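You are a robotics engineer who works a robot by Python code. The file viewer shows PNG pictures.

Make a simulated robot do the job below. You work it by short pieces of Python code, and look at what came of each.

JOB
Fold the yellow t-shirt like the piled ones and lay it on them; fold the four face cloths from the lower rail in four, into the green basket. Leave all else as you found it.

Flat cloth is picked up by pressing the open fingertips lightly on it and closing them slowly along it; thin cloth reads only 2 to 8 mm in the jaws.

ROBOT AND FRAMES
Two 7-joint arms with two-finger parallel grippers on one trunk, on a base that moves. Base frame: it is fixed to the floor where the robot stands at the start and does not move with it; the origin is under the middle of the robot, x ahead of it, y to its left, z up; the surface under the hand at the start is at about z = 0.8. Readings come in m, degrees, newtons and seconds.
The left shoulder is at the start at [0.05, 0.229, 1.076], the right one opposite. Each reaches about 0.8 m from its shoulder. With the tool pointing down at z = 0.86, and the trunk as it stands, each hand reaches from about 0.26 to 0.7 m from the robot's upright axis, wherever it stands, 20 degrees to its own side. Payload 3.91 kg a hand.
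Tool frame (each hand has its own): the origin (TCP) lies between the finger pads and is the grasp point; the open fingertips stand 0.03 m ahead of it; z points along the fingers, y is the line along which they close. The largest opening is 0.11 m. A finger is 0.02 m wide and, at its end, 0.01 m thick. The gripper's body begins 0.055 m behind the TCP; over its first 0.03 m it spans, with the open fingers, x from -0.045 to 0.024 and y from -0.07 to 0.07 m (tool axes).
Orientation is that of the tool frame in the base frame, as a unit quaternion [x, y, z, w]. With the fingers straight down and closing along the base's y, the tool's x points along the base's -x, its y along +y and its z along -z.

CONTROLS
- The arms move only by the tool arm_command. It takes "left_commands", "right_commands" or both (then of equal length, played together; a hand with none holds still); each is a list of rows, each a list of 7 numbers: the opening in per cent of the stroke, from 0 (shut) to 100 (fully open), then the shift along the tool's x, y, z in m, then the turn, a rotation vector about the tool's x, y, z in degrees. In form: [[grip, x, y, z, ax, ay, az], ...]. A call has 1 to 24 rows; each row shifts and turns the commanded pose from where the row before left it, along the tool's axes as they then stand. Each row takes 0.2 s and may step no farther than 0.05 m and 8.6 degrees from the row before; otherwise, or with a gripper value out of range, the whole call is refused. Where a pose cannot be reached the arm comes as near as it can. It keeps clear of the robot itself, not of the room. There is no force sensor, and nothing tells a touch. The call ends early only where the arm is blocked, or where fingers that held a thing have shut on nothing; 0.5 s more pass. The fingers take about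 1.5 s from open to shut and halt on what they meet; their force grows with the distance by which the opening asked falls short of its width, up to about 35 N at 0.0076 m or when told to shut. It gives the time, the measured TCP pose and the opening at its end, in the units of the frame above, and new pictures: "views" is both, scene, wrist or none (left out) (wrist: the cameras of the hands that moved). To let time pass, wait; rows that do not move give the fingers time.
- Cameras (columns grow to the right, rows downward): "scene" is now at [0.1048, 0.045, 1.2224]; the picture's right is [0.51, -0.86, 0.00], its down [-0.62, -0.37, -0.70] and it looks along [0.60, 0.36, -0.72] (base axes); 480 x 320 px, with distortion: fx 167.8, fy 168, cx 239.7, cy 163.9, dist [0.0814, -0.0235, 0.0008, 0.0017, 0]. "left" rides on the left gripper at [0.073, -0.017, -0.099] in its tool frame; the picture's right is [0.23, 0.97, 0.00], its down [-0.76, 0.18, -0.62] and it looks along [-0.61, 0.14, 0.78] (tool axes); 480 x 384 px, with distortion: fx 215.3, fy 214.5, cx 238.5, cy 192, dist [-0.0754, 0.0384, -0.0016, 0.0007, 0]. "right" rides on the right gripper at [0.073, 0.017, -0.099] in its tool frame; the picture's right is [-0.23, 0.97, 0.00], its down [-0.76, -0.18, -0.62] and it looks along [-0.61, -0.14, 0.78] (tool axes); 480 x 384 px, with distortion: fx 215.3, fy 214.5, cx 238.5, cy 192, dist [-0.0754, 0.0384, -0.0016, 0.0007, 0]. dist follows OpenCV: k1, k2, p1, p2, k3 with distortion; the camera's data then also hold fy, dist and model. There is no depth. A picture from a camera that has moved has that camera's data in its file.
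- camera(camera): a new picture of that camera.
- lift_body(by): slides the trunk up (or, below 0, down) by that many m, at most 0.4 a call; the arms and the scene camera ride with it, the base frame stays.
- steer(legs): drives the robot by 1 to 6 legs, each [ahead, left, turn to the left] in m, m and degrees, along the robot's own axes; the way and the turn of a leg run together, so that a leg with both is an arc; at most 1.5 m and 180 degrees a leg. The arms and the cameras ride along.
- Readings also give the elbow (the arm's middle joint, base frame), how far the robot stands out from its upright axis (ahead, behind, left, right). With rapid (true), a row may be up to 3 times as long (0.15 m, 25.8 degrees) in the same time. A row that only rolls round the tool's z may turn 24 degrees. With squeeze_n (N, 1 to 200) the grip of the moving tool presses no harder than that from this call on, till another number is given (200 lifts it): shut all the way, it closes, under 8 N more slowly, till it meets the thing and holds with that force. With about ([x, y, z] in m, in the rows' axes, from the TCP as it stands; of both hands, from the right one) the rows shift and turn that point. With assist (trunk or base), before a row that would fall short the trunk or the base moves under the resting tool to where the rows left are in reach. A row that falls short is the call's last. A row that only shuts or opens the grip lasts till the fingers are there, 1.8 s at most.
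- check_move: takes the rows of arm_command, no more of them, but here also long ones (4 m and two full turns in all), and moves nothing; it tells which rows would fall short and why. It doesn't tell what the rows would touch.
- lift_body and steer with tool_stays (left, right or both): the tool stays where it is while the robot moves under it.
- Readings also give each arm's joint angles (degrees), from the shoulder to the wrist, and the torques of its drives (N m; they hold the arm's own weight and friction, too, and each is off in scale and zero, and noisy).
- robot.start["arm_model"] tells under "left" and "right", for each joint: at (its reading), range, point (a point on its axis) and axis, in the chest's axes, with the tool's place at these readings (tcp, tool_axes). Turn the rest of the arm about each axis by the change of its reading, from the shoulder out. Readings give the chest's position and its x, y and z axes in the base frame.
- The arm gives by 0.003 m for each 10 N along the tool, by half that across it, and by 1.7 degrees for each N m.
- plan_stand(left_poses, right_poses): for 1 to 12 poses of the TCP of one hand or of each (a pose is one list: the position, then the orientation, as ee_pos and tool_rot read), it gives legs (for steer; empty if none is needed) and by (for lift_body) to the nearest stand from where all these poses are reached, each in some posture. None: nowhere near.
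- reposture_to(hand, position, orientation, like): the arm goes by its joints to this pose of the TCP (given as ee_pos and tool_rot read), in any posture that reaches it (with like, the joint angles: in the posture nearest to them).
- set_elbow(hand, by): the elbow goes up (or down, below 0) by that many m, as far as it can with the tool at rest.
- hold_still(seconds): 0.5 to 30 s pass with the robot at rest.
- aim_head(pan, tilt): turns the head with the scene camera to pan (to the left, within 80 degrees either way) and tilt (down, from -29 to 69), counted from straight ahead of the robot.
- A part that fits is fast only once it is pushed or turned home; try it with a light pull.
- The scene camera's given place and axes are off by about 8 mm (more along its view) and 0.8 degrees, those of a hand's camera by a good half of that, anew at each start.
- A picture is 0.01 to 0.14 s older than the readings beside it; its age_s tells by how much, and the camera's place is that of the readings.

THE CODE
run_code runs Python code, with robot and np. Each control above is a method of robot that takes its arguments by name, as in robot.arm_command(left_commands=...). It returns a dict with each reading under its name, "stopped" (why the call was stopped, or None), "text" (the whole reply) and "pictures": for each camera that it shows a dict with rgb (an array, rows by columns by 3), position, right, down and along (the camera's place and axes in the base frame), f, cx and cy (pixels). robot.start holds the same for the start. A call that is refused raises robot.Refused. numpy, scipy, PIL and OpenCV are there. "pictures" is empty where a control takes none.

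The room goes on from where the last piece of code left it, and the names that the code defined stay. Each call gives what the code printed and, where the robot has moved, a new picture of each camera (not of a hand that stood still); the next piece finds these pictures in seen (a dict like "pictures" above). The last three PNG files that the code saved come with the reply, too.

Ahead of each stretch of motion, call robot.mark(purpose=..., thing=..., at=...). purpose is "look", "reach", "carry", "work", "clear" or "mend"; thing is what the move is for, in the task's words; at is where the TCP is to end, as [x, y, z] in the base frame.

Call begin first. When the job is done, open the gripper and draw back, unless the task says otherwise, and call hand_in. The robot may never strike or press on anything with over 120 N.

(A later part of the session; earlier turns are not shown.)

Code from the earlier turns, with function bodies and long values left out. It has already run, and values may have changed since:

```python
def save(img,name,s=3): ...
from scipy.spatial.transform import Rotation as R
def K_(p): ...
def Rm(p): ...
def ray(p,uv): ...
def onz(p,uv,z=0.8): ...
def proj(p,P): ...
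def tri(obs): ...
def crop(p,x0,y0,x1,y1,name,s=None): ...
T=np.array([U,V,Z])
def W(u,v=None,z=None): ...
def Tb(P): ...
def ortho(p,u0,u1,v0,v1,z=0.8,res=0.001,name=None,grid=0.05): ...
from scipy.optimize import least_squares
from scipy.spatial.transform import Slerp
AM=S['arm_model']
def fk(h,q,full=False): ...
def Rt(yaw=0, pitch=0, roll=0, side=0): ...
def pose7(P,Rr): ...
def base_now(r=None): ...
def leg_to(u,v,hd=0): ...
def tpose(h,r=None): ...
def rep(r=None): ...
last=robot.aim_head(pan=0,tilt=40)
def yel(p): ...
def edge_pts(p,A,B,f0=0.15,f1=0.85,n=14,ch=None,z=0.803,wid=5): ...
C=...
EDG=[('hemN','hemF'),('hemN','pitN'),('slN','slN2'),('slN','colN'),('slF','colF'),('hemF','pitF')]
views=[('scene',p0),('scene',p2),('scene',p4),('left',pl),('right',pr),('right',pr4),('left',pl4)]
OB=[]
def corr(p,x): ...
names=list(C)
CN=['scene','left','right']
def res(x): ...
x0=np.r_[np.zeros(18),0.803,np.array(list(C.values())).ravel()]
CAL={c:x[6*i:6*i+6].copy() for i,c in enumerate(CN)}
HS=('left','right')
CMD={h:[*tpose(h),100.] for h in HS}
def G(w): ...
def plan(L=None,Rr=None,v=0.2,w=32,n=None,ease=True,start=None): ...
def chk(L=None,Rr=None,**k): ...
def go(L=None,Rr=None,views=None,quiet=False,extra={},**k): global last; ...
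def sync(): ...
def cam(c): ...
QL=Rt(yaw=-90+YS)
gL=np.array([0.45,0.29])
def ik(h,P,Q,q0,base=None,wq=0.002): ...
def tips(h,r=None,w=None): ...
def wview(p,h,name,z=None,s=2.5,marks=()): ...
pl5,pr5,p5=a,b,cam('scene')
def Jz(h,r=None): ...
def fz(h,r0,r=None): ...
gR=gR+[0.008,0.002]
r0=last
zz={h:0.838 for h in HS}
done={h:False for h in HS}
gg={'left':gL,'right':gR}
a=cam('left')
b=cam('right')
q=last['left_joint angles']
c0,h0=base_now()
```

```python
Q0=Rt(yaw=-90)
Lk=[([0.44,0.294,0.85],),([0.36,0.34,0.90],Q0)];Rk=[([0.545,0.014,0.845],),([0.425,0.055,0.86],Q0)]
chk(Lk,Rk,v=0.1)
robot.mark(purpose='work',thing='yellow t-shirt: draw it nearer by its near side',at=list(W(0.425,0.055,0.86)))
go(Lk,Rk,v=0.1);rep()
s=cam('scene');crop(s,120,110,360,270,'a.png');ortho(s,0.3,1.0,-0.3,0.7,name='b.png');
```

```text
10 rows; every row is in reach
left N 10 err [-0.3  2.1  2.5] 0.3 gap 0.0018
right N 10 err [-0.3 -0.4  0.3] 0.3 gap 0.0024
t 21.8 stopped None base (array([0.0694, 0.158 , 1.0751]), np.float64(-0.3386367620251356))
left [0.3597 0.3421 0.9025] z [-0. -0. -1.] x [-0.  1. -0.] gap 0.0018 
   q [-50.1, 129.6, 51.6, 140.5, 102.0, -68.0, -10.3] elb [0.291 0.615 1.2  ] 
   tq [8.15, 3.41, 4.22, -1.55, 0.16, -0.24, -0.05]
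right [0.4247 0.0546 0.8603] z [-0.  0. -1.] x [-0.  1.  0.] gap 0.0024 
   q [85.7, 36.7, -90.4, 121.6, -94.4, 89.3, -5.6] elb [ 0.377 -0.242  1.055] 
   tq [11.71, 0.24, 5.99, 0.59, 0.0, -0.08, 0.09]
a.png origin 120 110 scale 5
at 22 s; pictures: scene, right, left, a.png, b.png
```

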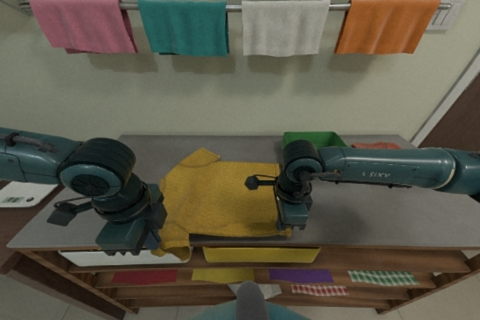

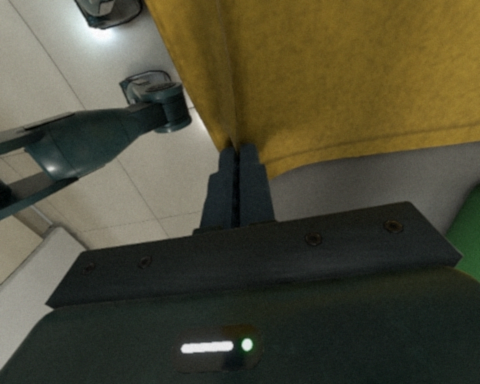

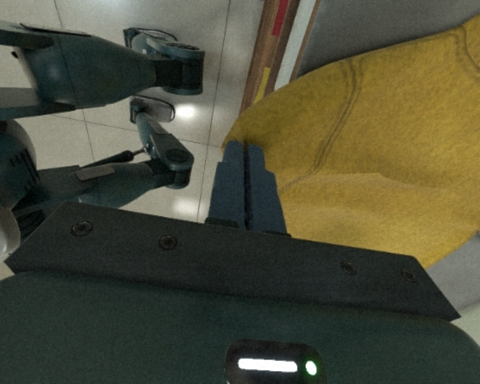

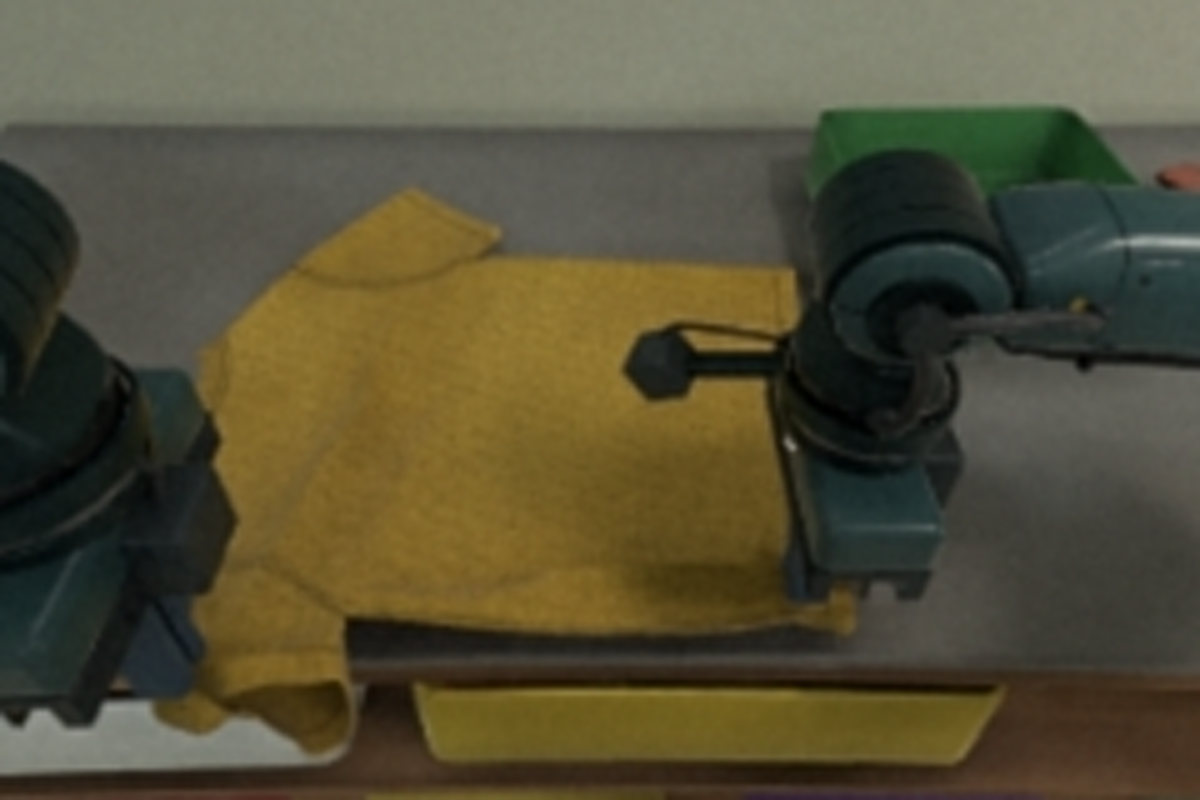

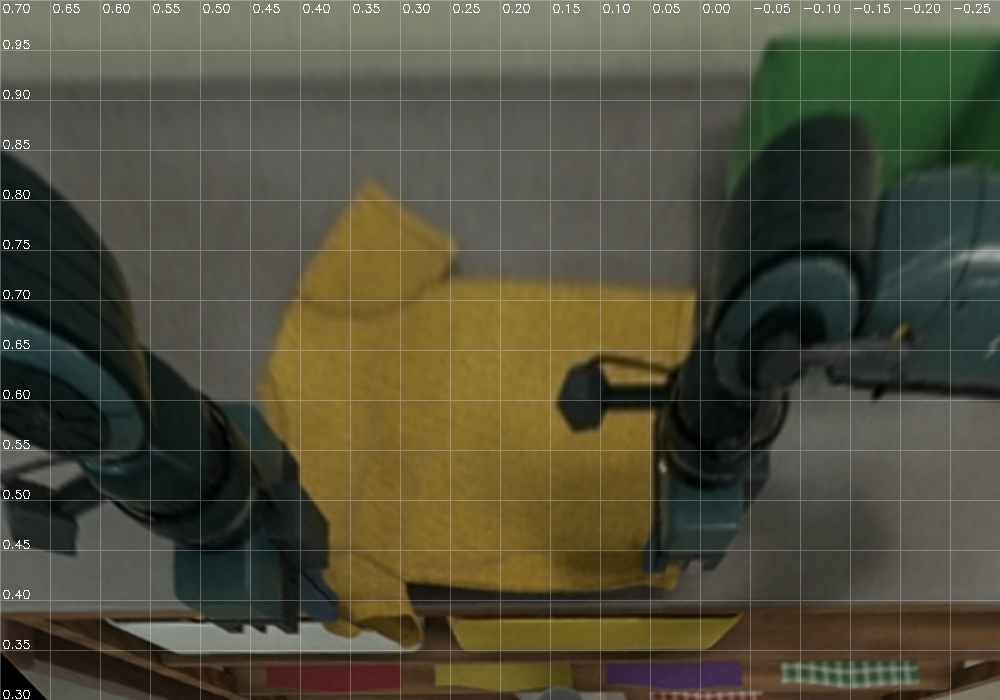

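```python
def tp(tip,Q,g=None): return (np.array(tip,float)-Q.apply([0,0,0.03]),Q,g)
Lk=[tp([0.42,0.34,0.895],Rt(side=-6,roll=90)),tp([0.49,0.335,0.895],Rt(side=-14,roll=91)),tp([0.572,0.33,0.835],Rt(side=-22,roll=92))]
Rk=[tp([0.45,0.053,0.85],Rt(pitch=-8,roll=90)),tp([0.49,0.05,0.85],Rt(pitch=-20,roll=91)),tp([0.53,0.047,0.828],Rt(pitch=-35,roll=92))]
chk(Lk,Rk,v=0.1,w=20)
robot.mark(purpose='work',thing='yellow t-shirt: fold the near side in',at=list(W(Rk[-1][0])))
go(Lk,Rk,v=0.1,w=20);rep()
s=cam('scene');crop(s,120,110,360,270,'a.png');ortho(s,0.3,1.0,-0.3,0.7,name='b.png');
```

```text
14 rows; every row is in reach
left N 14 err [-0.9  1.8  3. ] 0.1 gap 0.0018
right N 14 err [-0.1  0.3  1.1] 0.1 gap 0.0024
t 28.8 stopped None base (array([0.0692, 0.1581, 1.0765]), np.float64(-0.3386367620251356))
left [0.5711 0.343  0.8658] z [ 0.   -0.37 -0.93] x [ 0.03  0.93 -0.37] gap 0.0018 
   q [-66.7, 138.5, 49.1, 92.0, 128.9, -52.7, -62.2] elb [0.35  0.579 1.16 ] 
   tq [14.06, 2.42, 5.52, -1.88, 0.27, 0.2, -0.1]
right [0.5471 0.0473 0.8537] z [-0.57 -0.   -0.82] x [ 0.03  1.   -0.02] gap 0.0024 
   q [86.5, 15.1, -97.5, 56.9, -64.7, 107.3, -44.5] elb [ 0.421 -0.134  1.055] 
   tq [16.39, 0.77, 4.9, 0.53, 0.21, 0.24, 0.04]
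a.png origin 120 110 scale 5
at 29 s; pictures: scene, right, left, a.png, b.png
```

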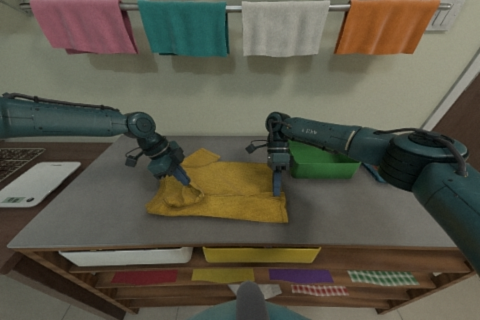

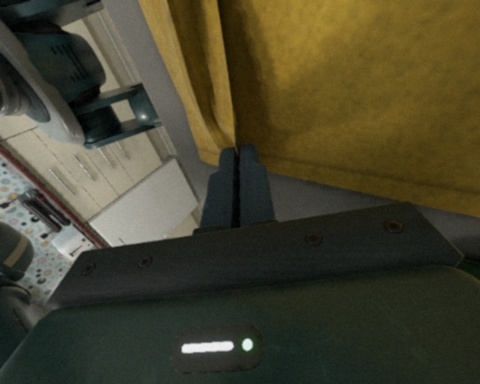

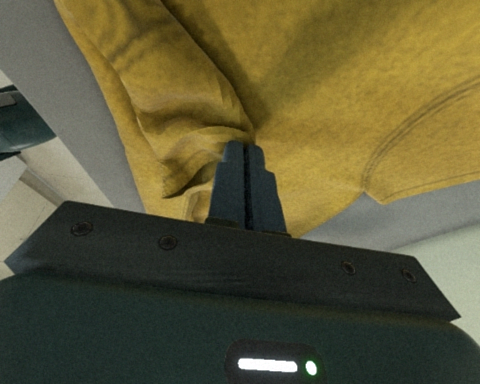

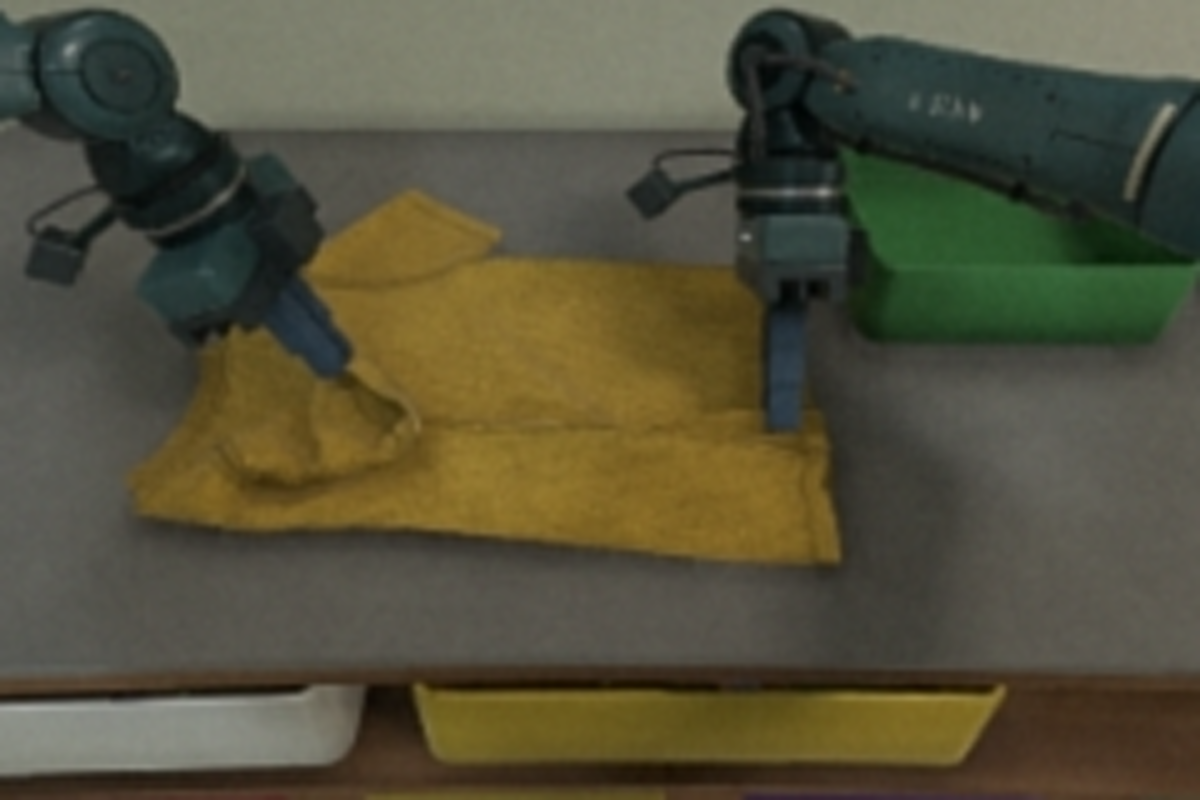

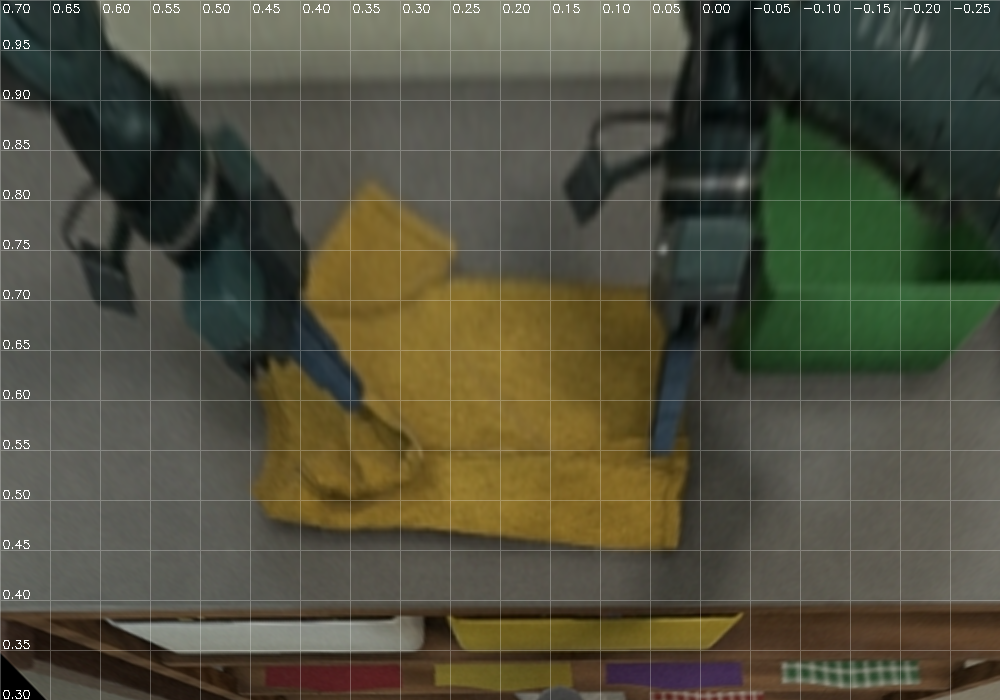

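```python
Lk=[tp([0.578,0.328,0.818],Rt(side=-26,roll=92))]
Rk=[tp([0.548,0.044,0.818],Rt(pitch=-38,roll=92))]
chk(Lk,Rk,v=0.06)
go(Lk,Rk,v=0.06)
robot.mark(purpose='clear',thing='yellow t-shirt, near side',at=list(W(0.59,0.044,0.90)))
go([(None,None,G(0.025))],[(CMD['right'][0]+[0.003,0,0.005],None,G(0.025))],n=3,ease=False)
Lk=[(CMD['left'][0]+[0.002,0.025,0.06],None,G(0.035))];Rk=[(CMD['right'][0]+[0.03,0,0.055],Rt(pitch=-25,roll=92),G(0.035))]
chk(Lk,Rk,v=0.12)
go(Lk,Rk,v=0.12);rep()
s=cam('scene');crop(s,120,110,360,270,'a.png');ortho(s,0.3,1.0,-0.3,0.7,name='b.png');
```

```text
4 rows; every row is in reach
left N 4 err [-0.   2.7  2.6] 0.4 gap 0.0018
right N 4 err [ 0.  -0.2  0.8] 0.5 gap 0.0024
left N 3 err [-0.1  2.4  2.9] 0.3 gap 0.0246
right N 3 err [-0.3  0.3  0.7] 0.3 gap 0.0249
5 rows; every row is in reach
left N 5 err [-1.2  2.6  2.7] 0.4 gap 0.0342
right N 5 err [-0.2  0.4  0.3] 0.1 gap 0.0354
t 32.9 stopped None base (array([0.0694, 0.1582, 1.0765]), np.float64(-0.3386367620251356))
left [0.5788 0.3688 0.9077] z [ 0.01 -0.44 -0.9 ] x [ 0.03  0.9  -0.44] gap 0.0342 
   q [-59.5, 136.6, 43.8, 89.3, 140.2, -55.9, -72.0] elb [0.331 0.589 1.183] 
   tq [13.33, 2.77, 5.57, -2.49, 0.35, 0.1, -0.08]
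right [0.5992 0.0444 0.9019] z [-0.42 -0.   -0.91] x [ 0.03  1.   -0.02] gap 0.0354 
   q [92.5, 11.5, -96.8, 48.0, -68.9, 107.1, -50.1] elb [ 0.426 -0.115  1.088] 
   tq [17.9, 0.66, 4.61, 0.1, 0.14, 0.15, 0.06]
a.png origin 120 110 scale 5
at 33 s; pictures: scene, right, left, a.png, b.png
```

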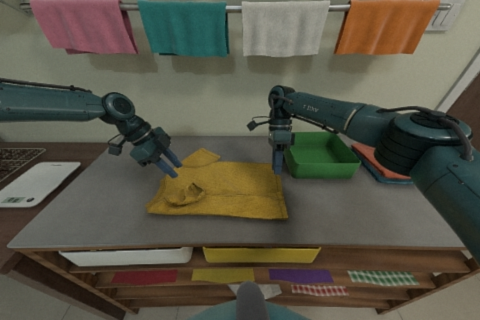

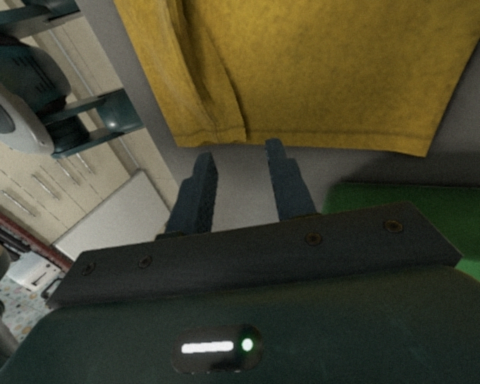

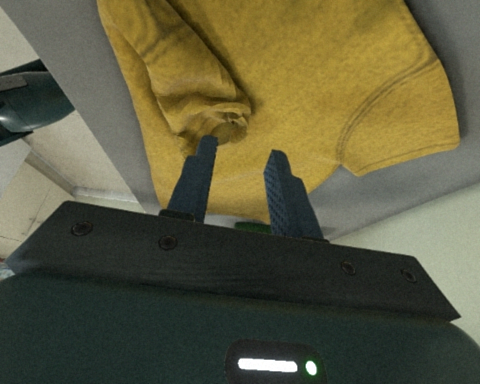

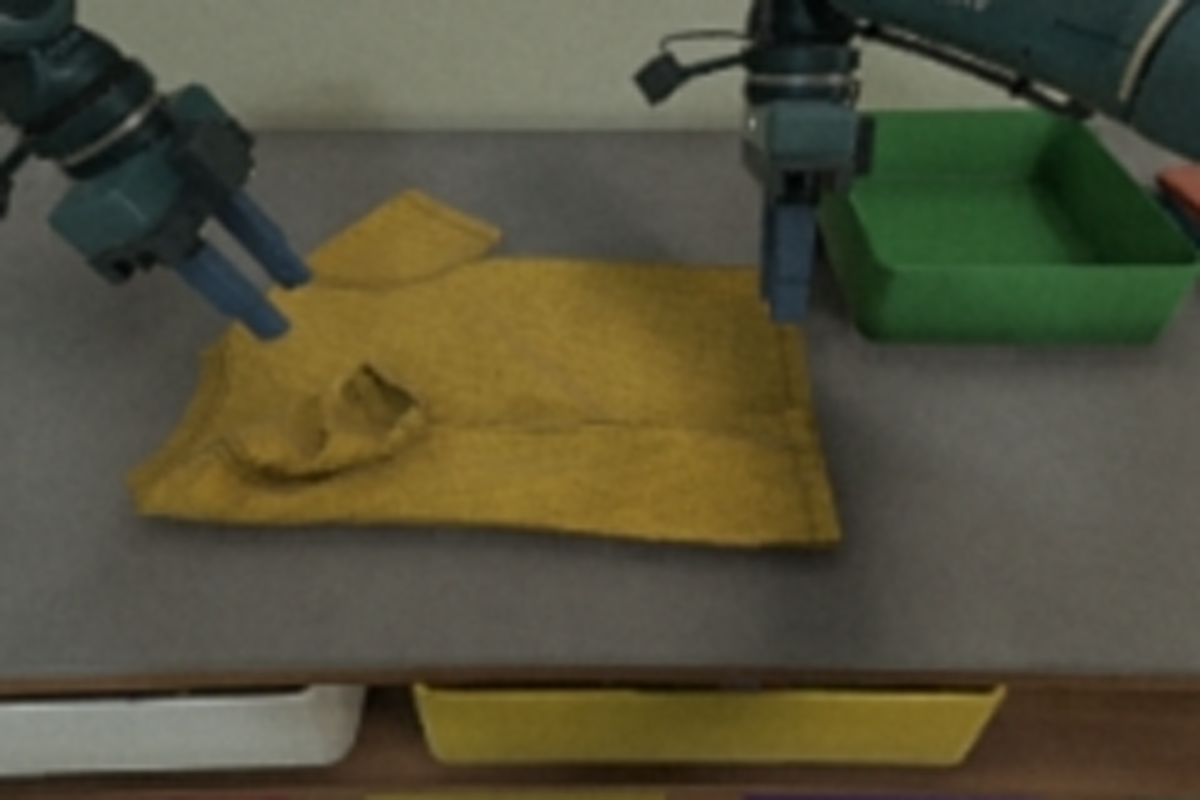

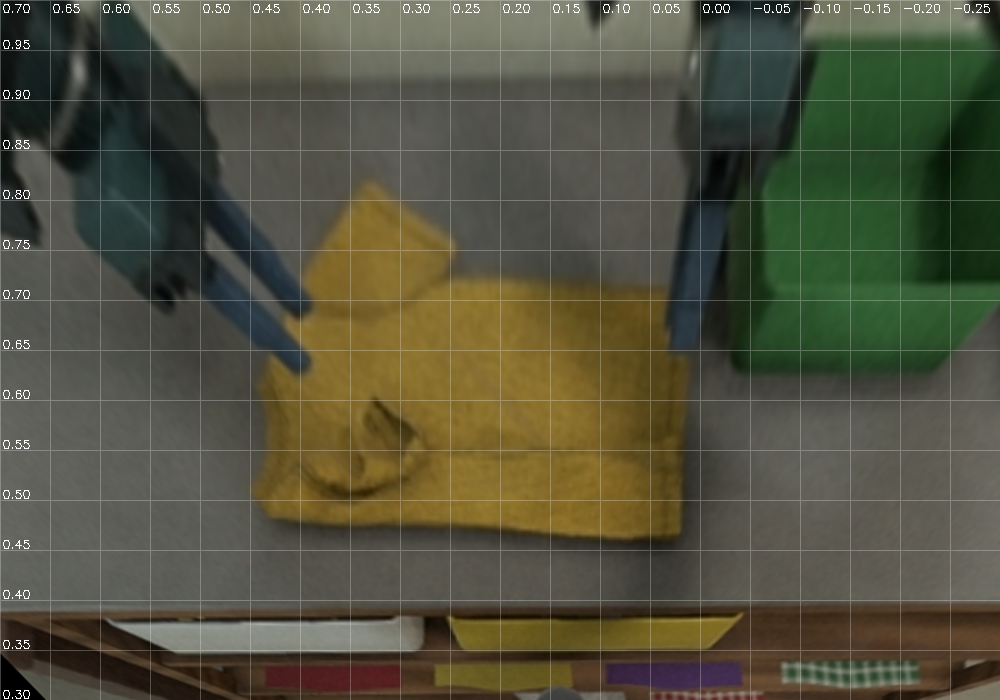

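```python
a=cam('left');b=cam('right');crop(a,90,0,330,220,'a.png');crop(b,100,0,440,200,'b.png')
ortho(a,0.42,0.85,0.1,0.5,z=0.81,res=0.0005,name='c.png');
```

```text
a.png origin 90 0 scale 4
b.png origin 100 0 scale 4
at 33 s; pictures: a.png, b.png, c.png
```

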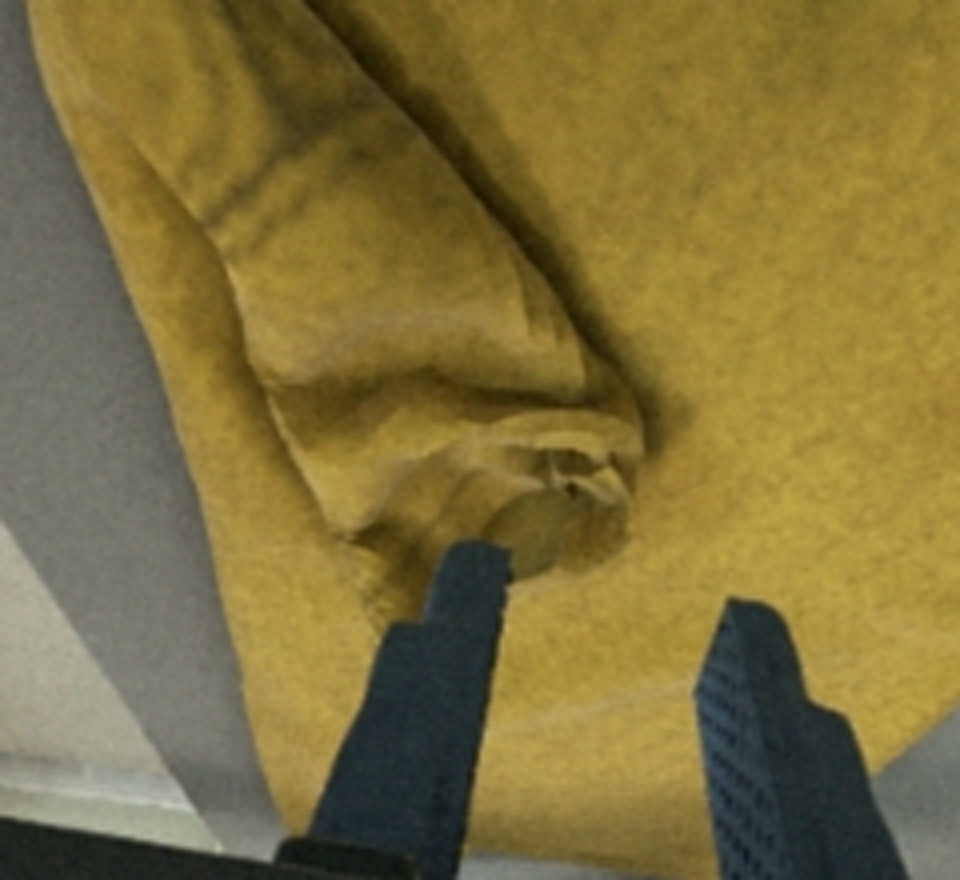

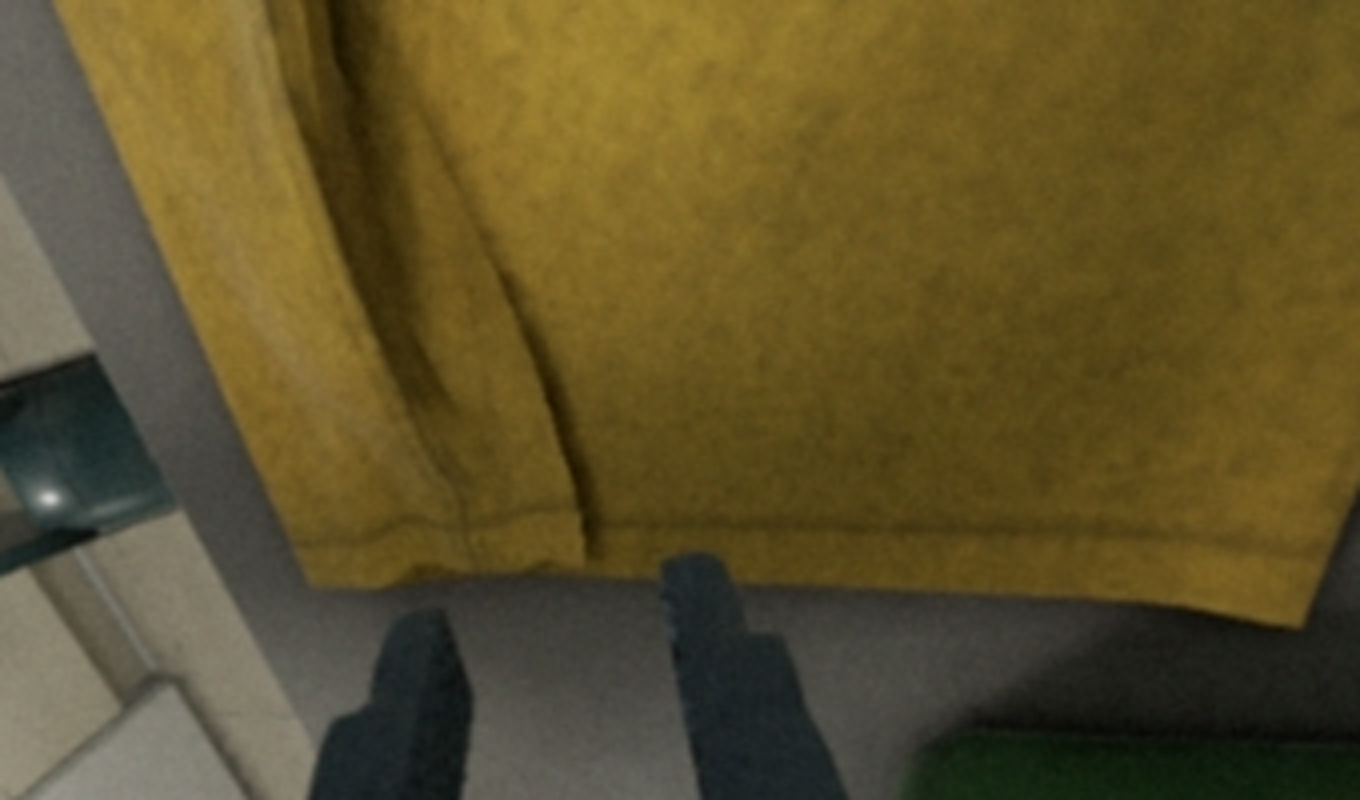

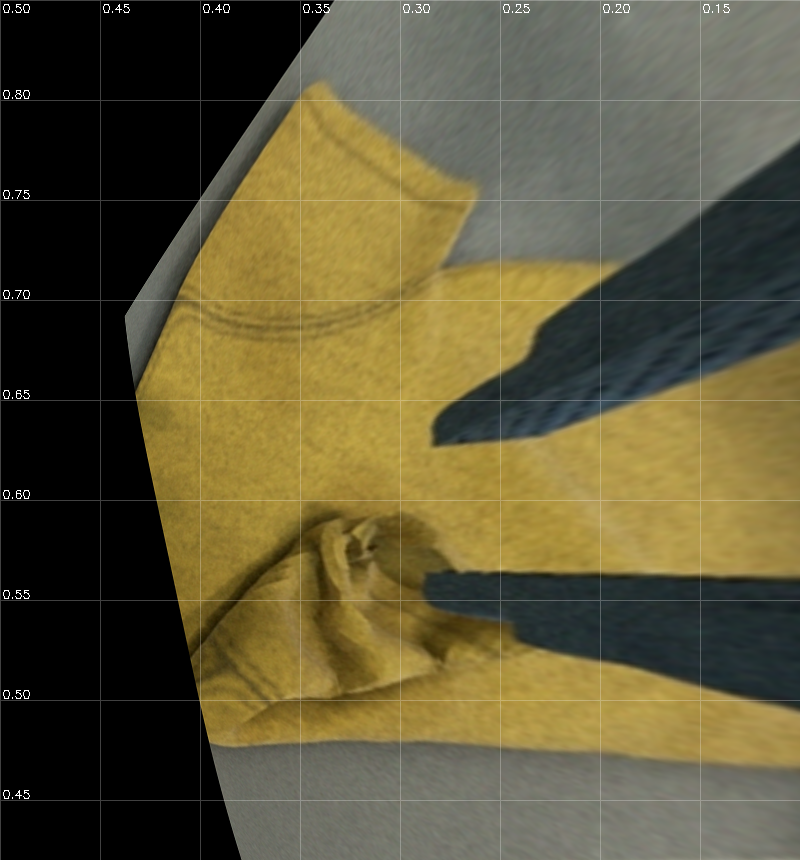

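```python
def longchk(h,keys):
    P,Q=CMD[h][0],CMD[h][1];rows=[]
    for k in keys:
        rows.append([50.]+list(map(float,Q.inv().apply(np.array(k[0])-P)))+list(map(float,np.degrees((Q.inv()*k[1]).as_rotvec()))));P,Q=np.array(k[0]),k[1]
    print(robot.check_move(**{h+'_commands':rows})['text'])
print('far fold mirrored')
for uu in(0.78,0.80):
  longchk('right',[tp([0.5,-0.02,0.85],Rt(roll=175)),tp([uu,-0.02,0.80],Rt(pitch=25,roll=180)),tp([0.65,-0.02,0.93],Rt(pitch=50,roll=180)),tp([0.49,-0.02,0.83],Rt(pitch=70,roll=180))])
  longchk('right',[tp([0.5,-0.02,0.85],Rt(roll=175)),tp([uu,-0.02,0.80],Rt(pitch=35,roll=180)),tp([0.65,-0.02,0.93],Rt(pitch=50,roll=180)),tp([0.49,-0.02,0.83],Rt(pitch=60,roll=180))])
print('rail')
for ro in(90,-90):
    pre=[tp([0.6,0.06,0.9],Rt(roll=180))] if ro<0 else []
    longchk('right',pre+[tp([0.6,0.06,0.95],Rt(pitch=30,roll=ro)),tp([0.84,0.06,1.16],Rt(pitch=125,roll=ro)),tp([0.62,0.06,1.12],Rt(pitch=80,roll=ro)),tp([0.52,0.06,1.05],Rt(pitch=20,roll=ro)),tp([0.66,0.06,0.88],Rt(pitch=10,roll=ro)),tp([0.5,0.06,0.82],Rt(pitch=50,roll=ro))])
print('hem far');longchk('right',[tp([0.70,0.04,0.80],Rt(roll=92)),tp([0.63,0.04,0.86],Rt(pitch=30,roll=92)),tp([0.56,0.04,0.82],Rt(pitch=55,roll=92))])
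```

```text
far fold mirrored
right hand would fall short: row 4 (row 4: joint 5 at its end (1 is at the shoulder); short by 0.096 m and 10.0 degrees; another posture of the arm reaches the last pose; with assist the robot looks for a place from which the rows are in reach)
right hand would fall short: row 4 (row 4: joint 3, 5 at its end (1 is at the shoulder); short by 0.049 m and 3.0 degrees; another posture of the arm reaches the last pose; with assist the robot looks for a place from which the rows are in reach)
right hand would fall short: row 4 (row 4: joint 5 at its end (1 is at the shoulder); short by 0.096 m and 10.0 degrees; another posture of the arm reaches the last pose; with assist the robot looks for a place from which the rows are in reach)
right hand would fall short: row 4 (row 4: joint 3, 5 at its end (1 is at the shoulder); short by 0.049 m and 3.0 degrees; another posture of the arm reaches the last pose; with assist the robot looks for a place from which the rows are in reach)
rail
right hand would fall short: row 2, 3 (row 2: joint 3, 5 at its end (1 is at the shoulder); short by 0.095 m and 32.0 degrees; another posture of the arm reaches the last pose; with assist the robot looks for a place from which the rows are in reach)
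right hand would fall short: row 3, 4, 7 (row 3: joint 5, 7 at its end (1 is at the shoulder); short by 0.138 m and 47.0 degrees; another posture of the arm reaches the last pose; with assist the robot looks for a place from which the rows are in reach)
hem far
every row is in reach
at 33 s; pictures: scene
```

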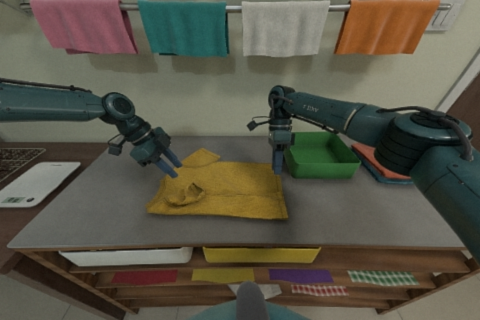

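```python
def ik2(h,P,Q,q0,base=None):
    c,hd=base or base_now();Rb=R.from_euler('z',hd,degrees=True)
    Pc=Rb.inv().apply(np.array(P)-c);Qc=Rb.inv()*Q;rg=np.array(AM[h]['range'])
    q0=np.clip(np.array(q0,float),rg[:,0]+.5,rg[:,1]-.5)
    def f(q):
        p,M,pts,_=fk(h,q,True);mg=np.minimum(q-rg[:,0],rg[:,1]-q)
        return np.r_[(p-Pc)*100,(Qc.inv()*R.from_matrix(M)).as_rotvec()*20,(q-q0)*0.002,np.maximum(0,15-mg)*0.002]
    s=least_squares(f,q0,bounds=(rg[:,0],rg[:,1]));return s.x,np.linalg.norm(s.fun[:3])*10,np.degrees(np.linalg.norm(s.fun[3:6])/20)
def sim(h,keys,q0,base=None):
    q,e1,e2=ik2(h,keys[0][0],keys[0][1],q0,base);c,hd=base or base_now()
    def pr(q,e1,e2,k): print('  ',np.round(k[0],3),np.round(q).astype(int),'err',round(e1),round(e2),'elb',np.round(fk(h,q,True)[2][3]+c,2))
    pr(q,e1,e2,keys[0])
    for a,b in zip(keys[:-1],keys[1:]):
        n=max(2,int(max(np.linalg.norm(np.array(a[0])-b[0])/0.04,np.degrees((a[1].inv()*b[1]).magnitude())/10))+1);m1=m2=0
        sl=Slerp([0,1],R.concatenate([a[1],b[1]]))
        for s in np.linspace(0,1,n+1)[1:]:
            q,e1,e2=ik2(h,np.array(a[0])*(1-s)+np.array(b[0])*s,sl(s),q,base);m1=max(m1,e1);m2=max(m2,e2)
        pr(q,m1,m2,b)
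    return q
K=[tp([0.50,0.38,0.95],Rt(roll=180)),tp([0.49,0.325,0.812],Rt(pitch=0,roll=180)),tp([0.64,0.325,0.812],Rt(pitch=0,roll=180)),tp([0.795,0.335,0.80],Rt(pitch=28,roll=180)),tp([0.65,0.335,0.93],Rt(pitch=50,roll=180)),tp([0.49,0.335,0.83],Rt(pitch=70,roll=180))]
sim('left',K,[85,25,-92,90,95,-90,-120])
print('rail');c0,h0=base_now()
K=[tp([0.6,0.26,0.95],Rt(pitch=30,roll=90)),tp([0.84,0.26,1.16],Rt(pitch=125,roll=90)),tp([0.62,0.26,1.12],Rt(pitch=80,roll=90)),tp([0.52,0.26,1.05],Rt(pitch=20,roll=90)),tp([0.66,0.26,0.88],Rt(pitch=10,roll=90)),tp([0.5,0.26,0.82],Rt(pitch=50,roll=90))]
sim('left',K,[70,25,-70,90,70,-70,0]);
```

```text
[0.5  0.38 0.98] [  99   52  -84  108   99 -101 -122] err 0 0 elb [0.32 0.62 1.11]
   [0.49  0.325 0.842] [  85   45  -92  111   85  -86 -113] err 0 0 elb [0.35 0.59 1.06]
   [0.64  0.325 0.842] [  86   28  -91   69   87  -86 -138] err 0 0 elb [0.4  0.51 1.05]
   [0.781 0.335 0.826] [  83   17  -92   45   73  -58 -146] err 0 0 elb [0.42 0.46 1.04]
   [0.627 0.335 0.949] [  91   48  -92  114   42  -71 -104] err 0 0 elb [0.34 0.6  1.08]
   [0.462 0.335 0.84 ] [  63   54 -111  141  -23  -91  -77] err 0 0 elb [0.29 0.63 0.98]
rail
   [0.585 0.26  0.976] [ 89  33 -77 107  64 -93 -19] err 0 0 elb [0.39 0.54 1.08]
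   [0.815 0.26  1.143] [ 86  15 -91  57 -51 -55  35] err 0 0 elb [0.42 0.45 1.05]
   [0.59  0.26  1.125] [ 98  37 -82 124  23 -90  -7] err 0 0 elb [0.38 0.56 1.12]
   [0.51  0.26  1.078] [ 103   32  -71  108   89 -107  -15] err 0 0 elb [0.38 0.53 1.14]
   [0.655 0.26  0.91 ] [ 88  21 -83  72  78 -89 -40] err 0 0 elb [0.42 0.48 1.07]
   [0.477 0.26  0.839] [  72   37 -100  135   15  -95   10] err 0 0 elb [0.36 0.56 0.99]
at 33 s; pictures: none, as the robot has not moved
```

```python
Lk=[([0.53,0.42,0.99],Rt(side=-15,roll=110),G(0.02))];Rk=[tp([0.695,0.04,0.85],Rt(roll=92.6),G(0.032))]
chk(Lk,Rk)
robot.mark(purpose='reach',thing='yellow t-shirt, far hem corner and bunched sleeve',at=list(W(Rk[0][0])))
go(Lk,Rk)
P=np.array([0.50,0.38,0.97]);Q=Rt(roll=180)
robot.mark(purpose='reach',thing='yellow t-shirt, bunched near sleeve',at=list(W(P)))
p7=pose7(P,Q)
last=robot.reposture_to(hand='left',position=p7[:3],orientation=p7[3:],like=[92,35,-85,105,95,-100,-125])
CMD['left'][0],CMD['left'][1]=tpose('left');rep()
a=cam('left');b=cam('right');wview(a,'left','a.png',0.8);wview(b,'right','b.png',0.8)
```

```text
6 rows; every row is in reach
left N 6 err [-0.8  2.6  3. ] 0.2 gap 0.0213
right N 6 err [ 0.1  0.  -0.4] 0.3 gap 0.0324
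t 39.7 stopped None base (array([0.0691, 0.158 , 1.0758]), np.float64(-0.3386367620251356))
left [0.5    0.3804 0.9703] z [ 0.  0. -1.] x [1. 0. 0.] gap 0.0213 
   q [104.4, 52.4, -92.3, 108.6, 101.1, -95.8, -123.0] elb [0.321 0.619 1.126] 
   tq [11.49, -0.99, 6.28, -1.18, -0.08, -0.16, -0.01]
right [0.6949 0.0398 0.8803] z [-0.  0. -1.] x [0.04 1.   0.  ] gap 0.0324 
   q [92.7, 7.7, -99.7, 39.0, -80.9, 86.4, -57.2] elb [ 0.428 -0.096  1.087] 
   tq [18.05, 0.67, 3.88, -0.37, -0.12, -0.18, 0.07]
at 40 s; pictures: scene, right, left, a.png, b.png
```

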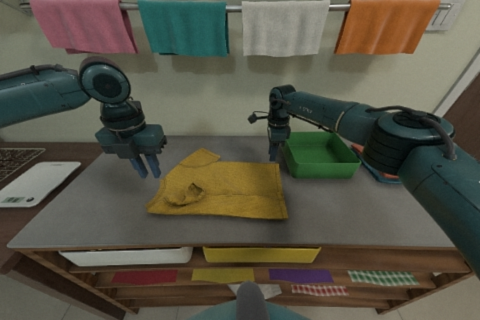

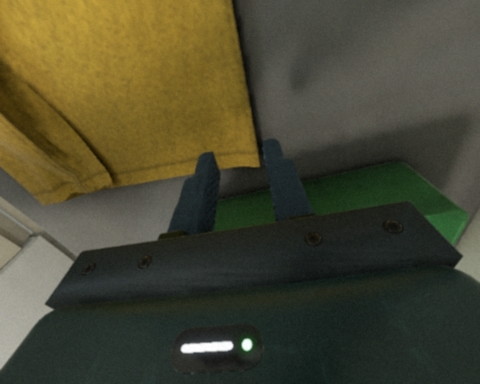

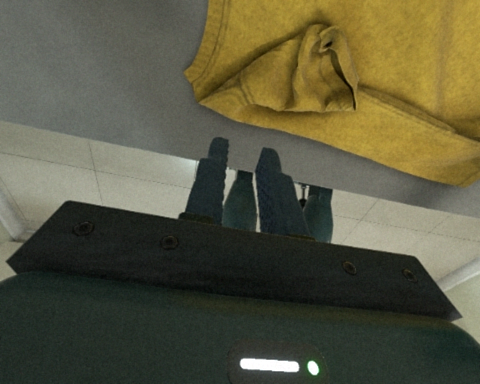

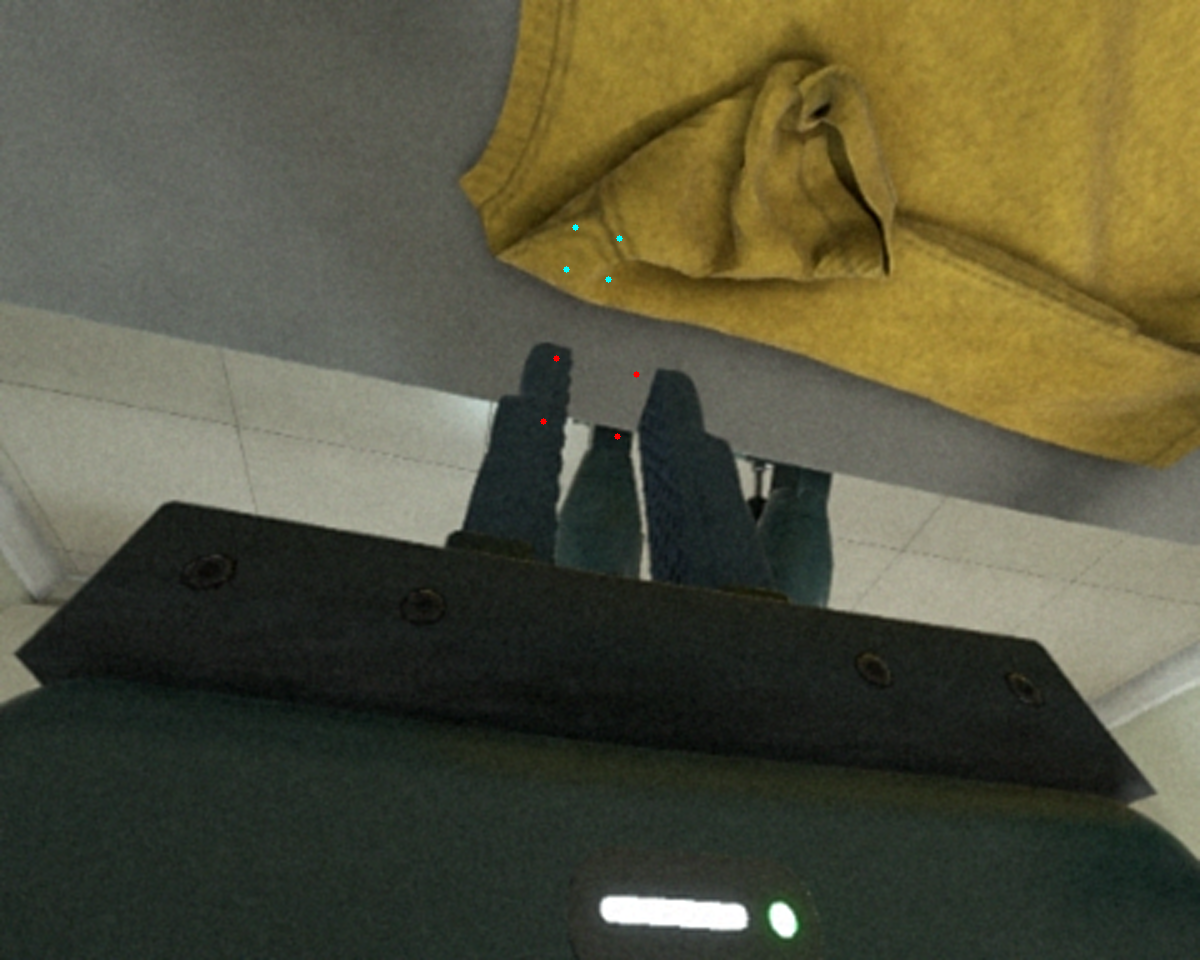

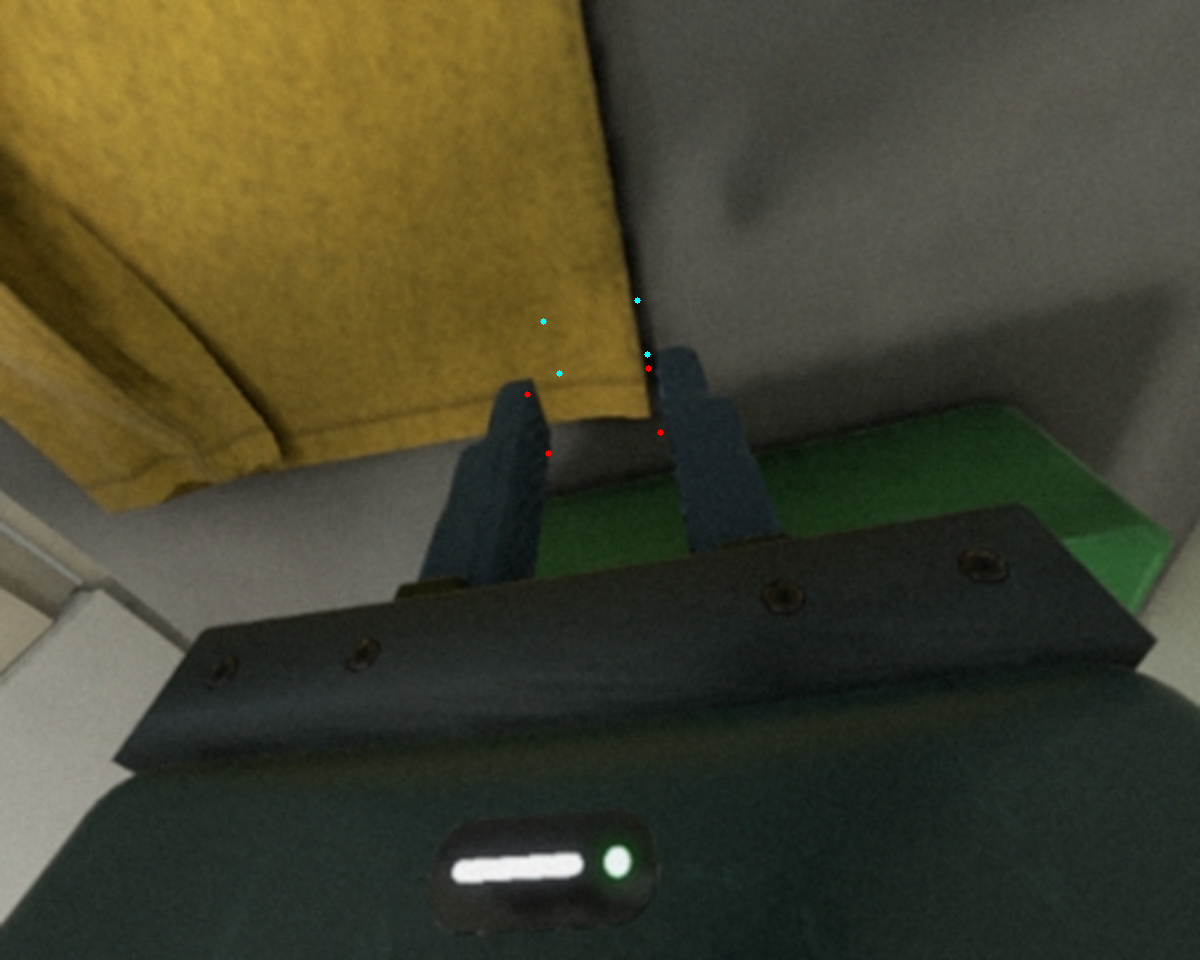

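```python
def uncorr(p,x):
    q=dict(p);M2=Rm(p);M=R.from_rotvec(x[3:6]).as_matrix().T@M2
    q['right'],q['down'],q['along']=M;q['position']=np.array(p['position'])-x[:3]@M
    return q
rawL=uncorr(a,CAL['left']);rawR=uncorr(b,CAL['right']);r6=last
views+= [('left',uncorr(pl5,CAL['left'])),('right',uncorr(pr5,CAL['right']))]
for vi in(7,8):
    cn,p=views[vi]
    for ei,(a_,b_) in enumerate(EDG):
        e=edge_pts(p,C[a_],C[b_],wid=9,f0=0.04 if ei<2 else 0.15,f1=0.3 if ei<2 else 0.85)
        if len(e)>=4: OB.append((vi,ei,e));print(cn,ei,len(e))
FT=[('left',rawL,[(1,(571,348)),(3,(657,369)),(2,(639,428))]),('right',rawR,[(1,(532,380)),(0,(551,438)),(3,(658,351))])]
def res2(x):
    r=list(res(x))+[(x[18]-0.802)/0.001]
    for cn,p,ob in FT:
        i=CN.index(cn);q=corr(p,x[6*i:6*i+6]);uv=proj(q,tips(cn,r6,r6[cn+'_finger_gap']+0.001)@T)
        for k,m in ob: r+=list((uv[k]-(np.array(m)+.5)/2.5+.5)/0.5)
    return np.array(r)
so=least_squares(res2,x0,loss='soft_l1');x=so.x
for i,c in enumerate(CN):print(c,x[6*i:6*i+3],np.degrees(x[6*i+3:6*i+6]))
print('z',x[18],np.std(so.fun),so.fun[-12:]);print(dict(zip(names,x[19:].reshape(-1,2))))
CAL={c:x[6*i:6*i+6].copy() for i,c in enumerate(CN)}
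a=cam('left');b=cam('right');s=cam('scene')
def px(uv,sc,o=(0,0)): return (np.array(uv,float)+.5)/sc-.5+np.array(o)
for n,ua,us in[('corner',(888,274),(420,445)),('top',(830,72),(365,366)),('ridge',(715,275),(290,478)),('shoulder',(497,257),(137,514))]:
    X,e=tri([(a,px(ua,2.5)),(s,px(us,5,(120,110)))]);print(n,Tb(X),e)
ortho(a,0.42,0.7,0.15,0.5,z=0.81,res=0.0004,name='a.png');ortho(b,0.42,0.8,-0.05,0.25,z=0.803,res=0.0005,name='b.png');ortho(s,0.4,0.9,-0.1,0.55,z=0.803,res=0.0007,name='c.png');
```

```text
left 2 12
left 5 4
right 0 11
scene [-0.0039 -0.0063 -0.0061] [ 0.3442 -0.0187  0.4413]
left [-0.003   0.0017  0.0054] [ 0.1723 -0.0553  0.011 ]
right [-0.0021  0.0027 -0.0008] [-0.427  -0.1812 -0.1456]
z 0.8016240204850971 1.0073691025360518 [ 0.5423  0.1988 -0.0194 -1.8546 -2.5607  1.6766  0.0421 -1.3352  1.2269  0.4927 -2.3665  0.7568]
{'hemN': array([ 0.5226, -0.0229]), 'hemF': array([0.8466, 0.0031]), 'pitN': array([0.5041, 0.2351]), 'pitF': array([0.8254, 0.2496]), 'slN': array([0.4005, 0.3125]), 'slN2': array([0.4692, 0.2178]), 'slF': array([0.9238, 0.3479]), 'slF2': array([0.872, 0.243]), 'colN': array([0.5895, 0.4229]), 'colF': array([0.7166, 0.4323])}
corner [0.5213 0.2637 0.8268] [array([-8. ,  2.5]), array([ 2.1, -1.9])]
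top [0.5847 0.3167 0.8227] [array([-2. ,  0.9]), array([ 0.4, -0.3])]
ridge [0.5005 0.3363 0.8208] [array([-7.2,  2.6]), array([ 2.7, -1.5])]
shoulder [0.4841 0.4294 0.8036] [array([-1.4,  0.5]), array([ 0.7, -0.2])]
at 40 s; pictures: a.png, b.png, c.png
```

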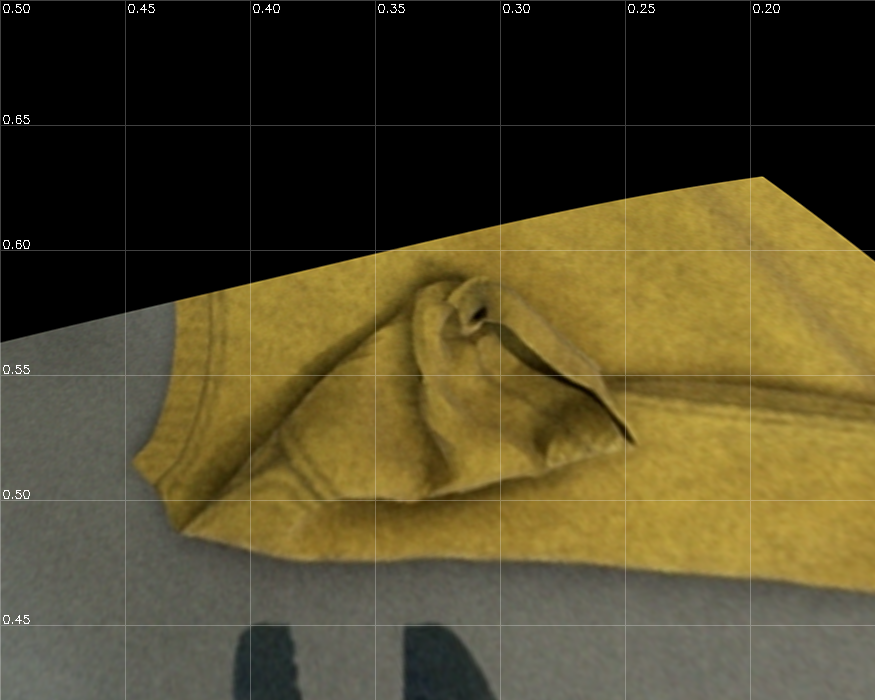

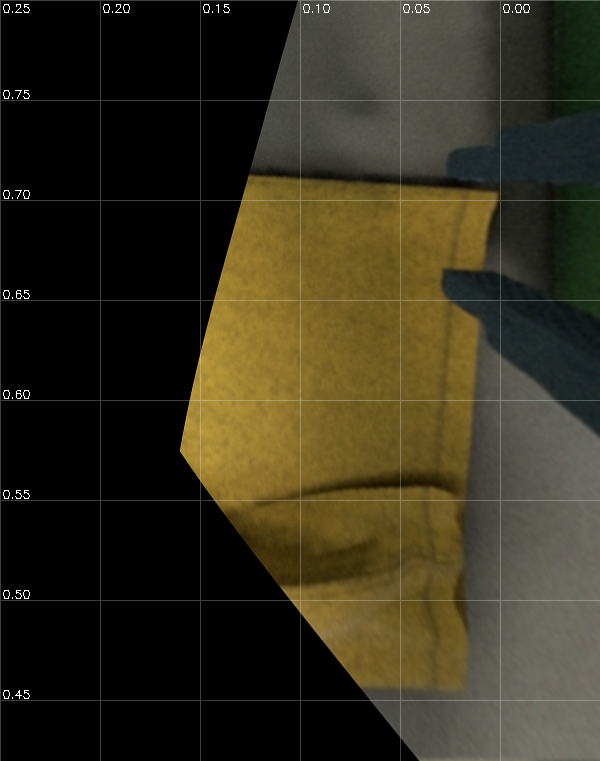

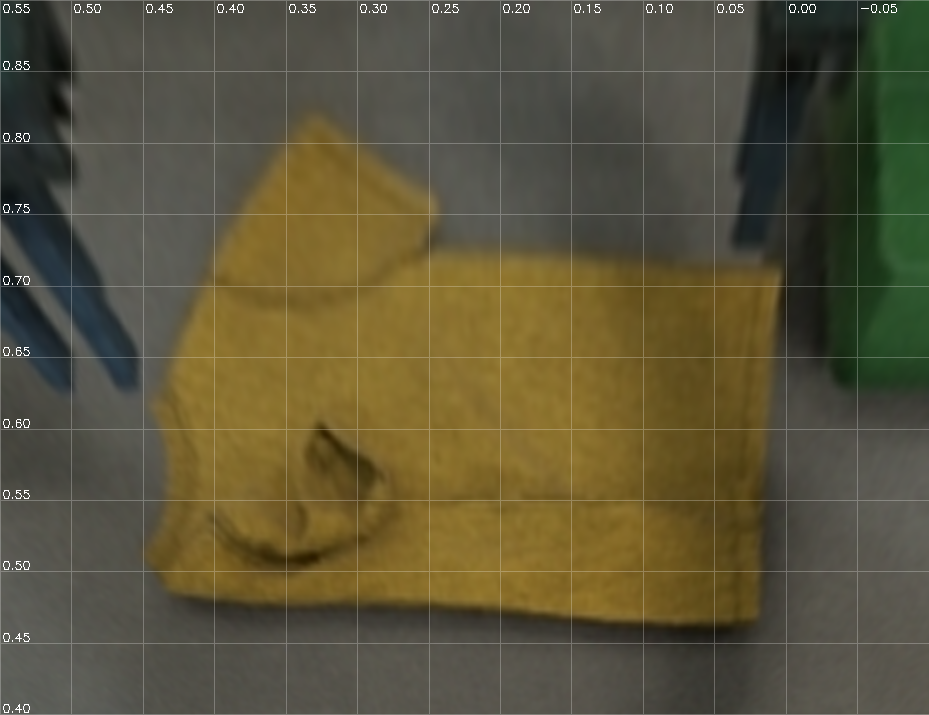

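```python
Q=Rt(roll=135)
robot.mark(purpose='mend',thing='yellow t-shirt: draw the bunched sleeve flat',at=list(W(0.607,0.293,0.845)))
go([tp([0.555,0.295,0.86],Q,G(0.034)),tp([0.559,0.287,0.811],Q)],v=0.15,w=35)
a=cam('left');crop(a,140,60,360,240,'a.png')
go([(None,None,0)],n=4,ease=False)
a=cam('left');crop(a,140,60,360,240,'b.png')
```

```text
left N 10 err [ 0.  -0.7 -0.8] 0.5 gap 0.0336
a.png origin 140 60 scale 5
left N 4 err [-0.1 -0.7  0.3] 0.5 gap 0.0018
b.png origin 140 60 scale 5
at 44 s; pictures: scene, left, a.png, b.png
```

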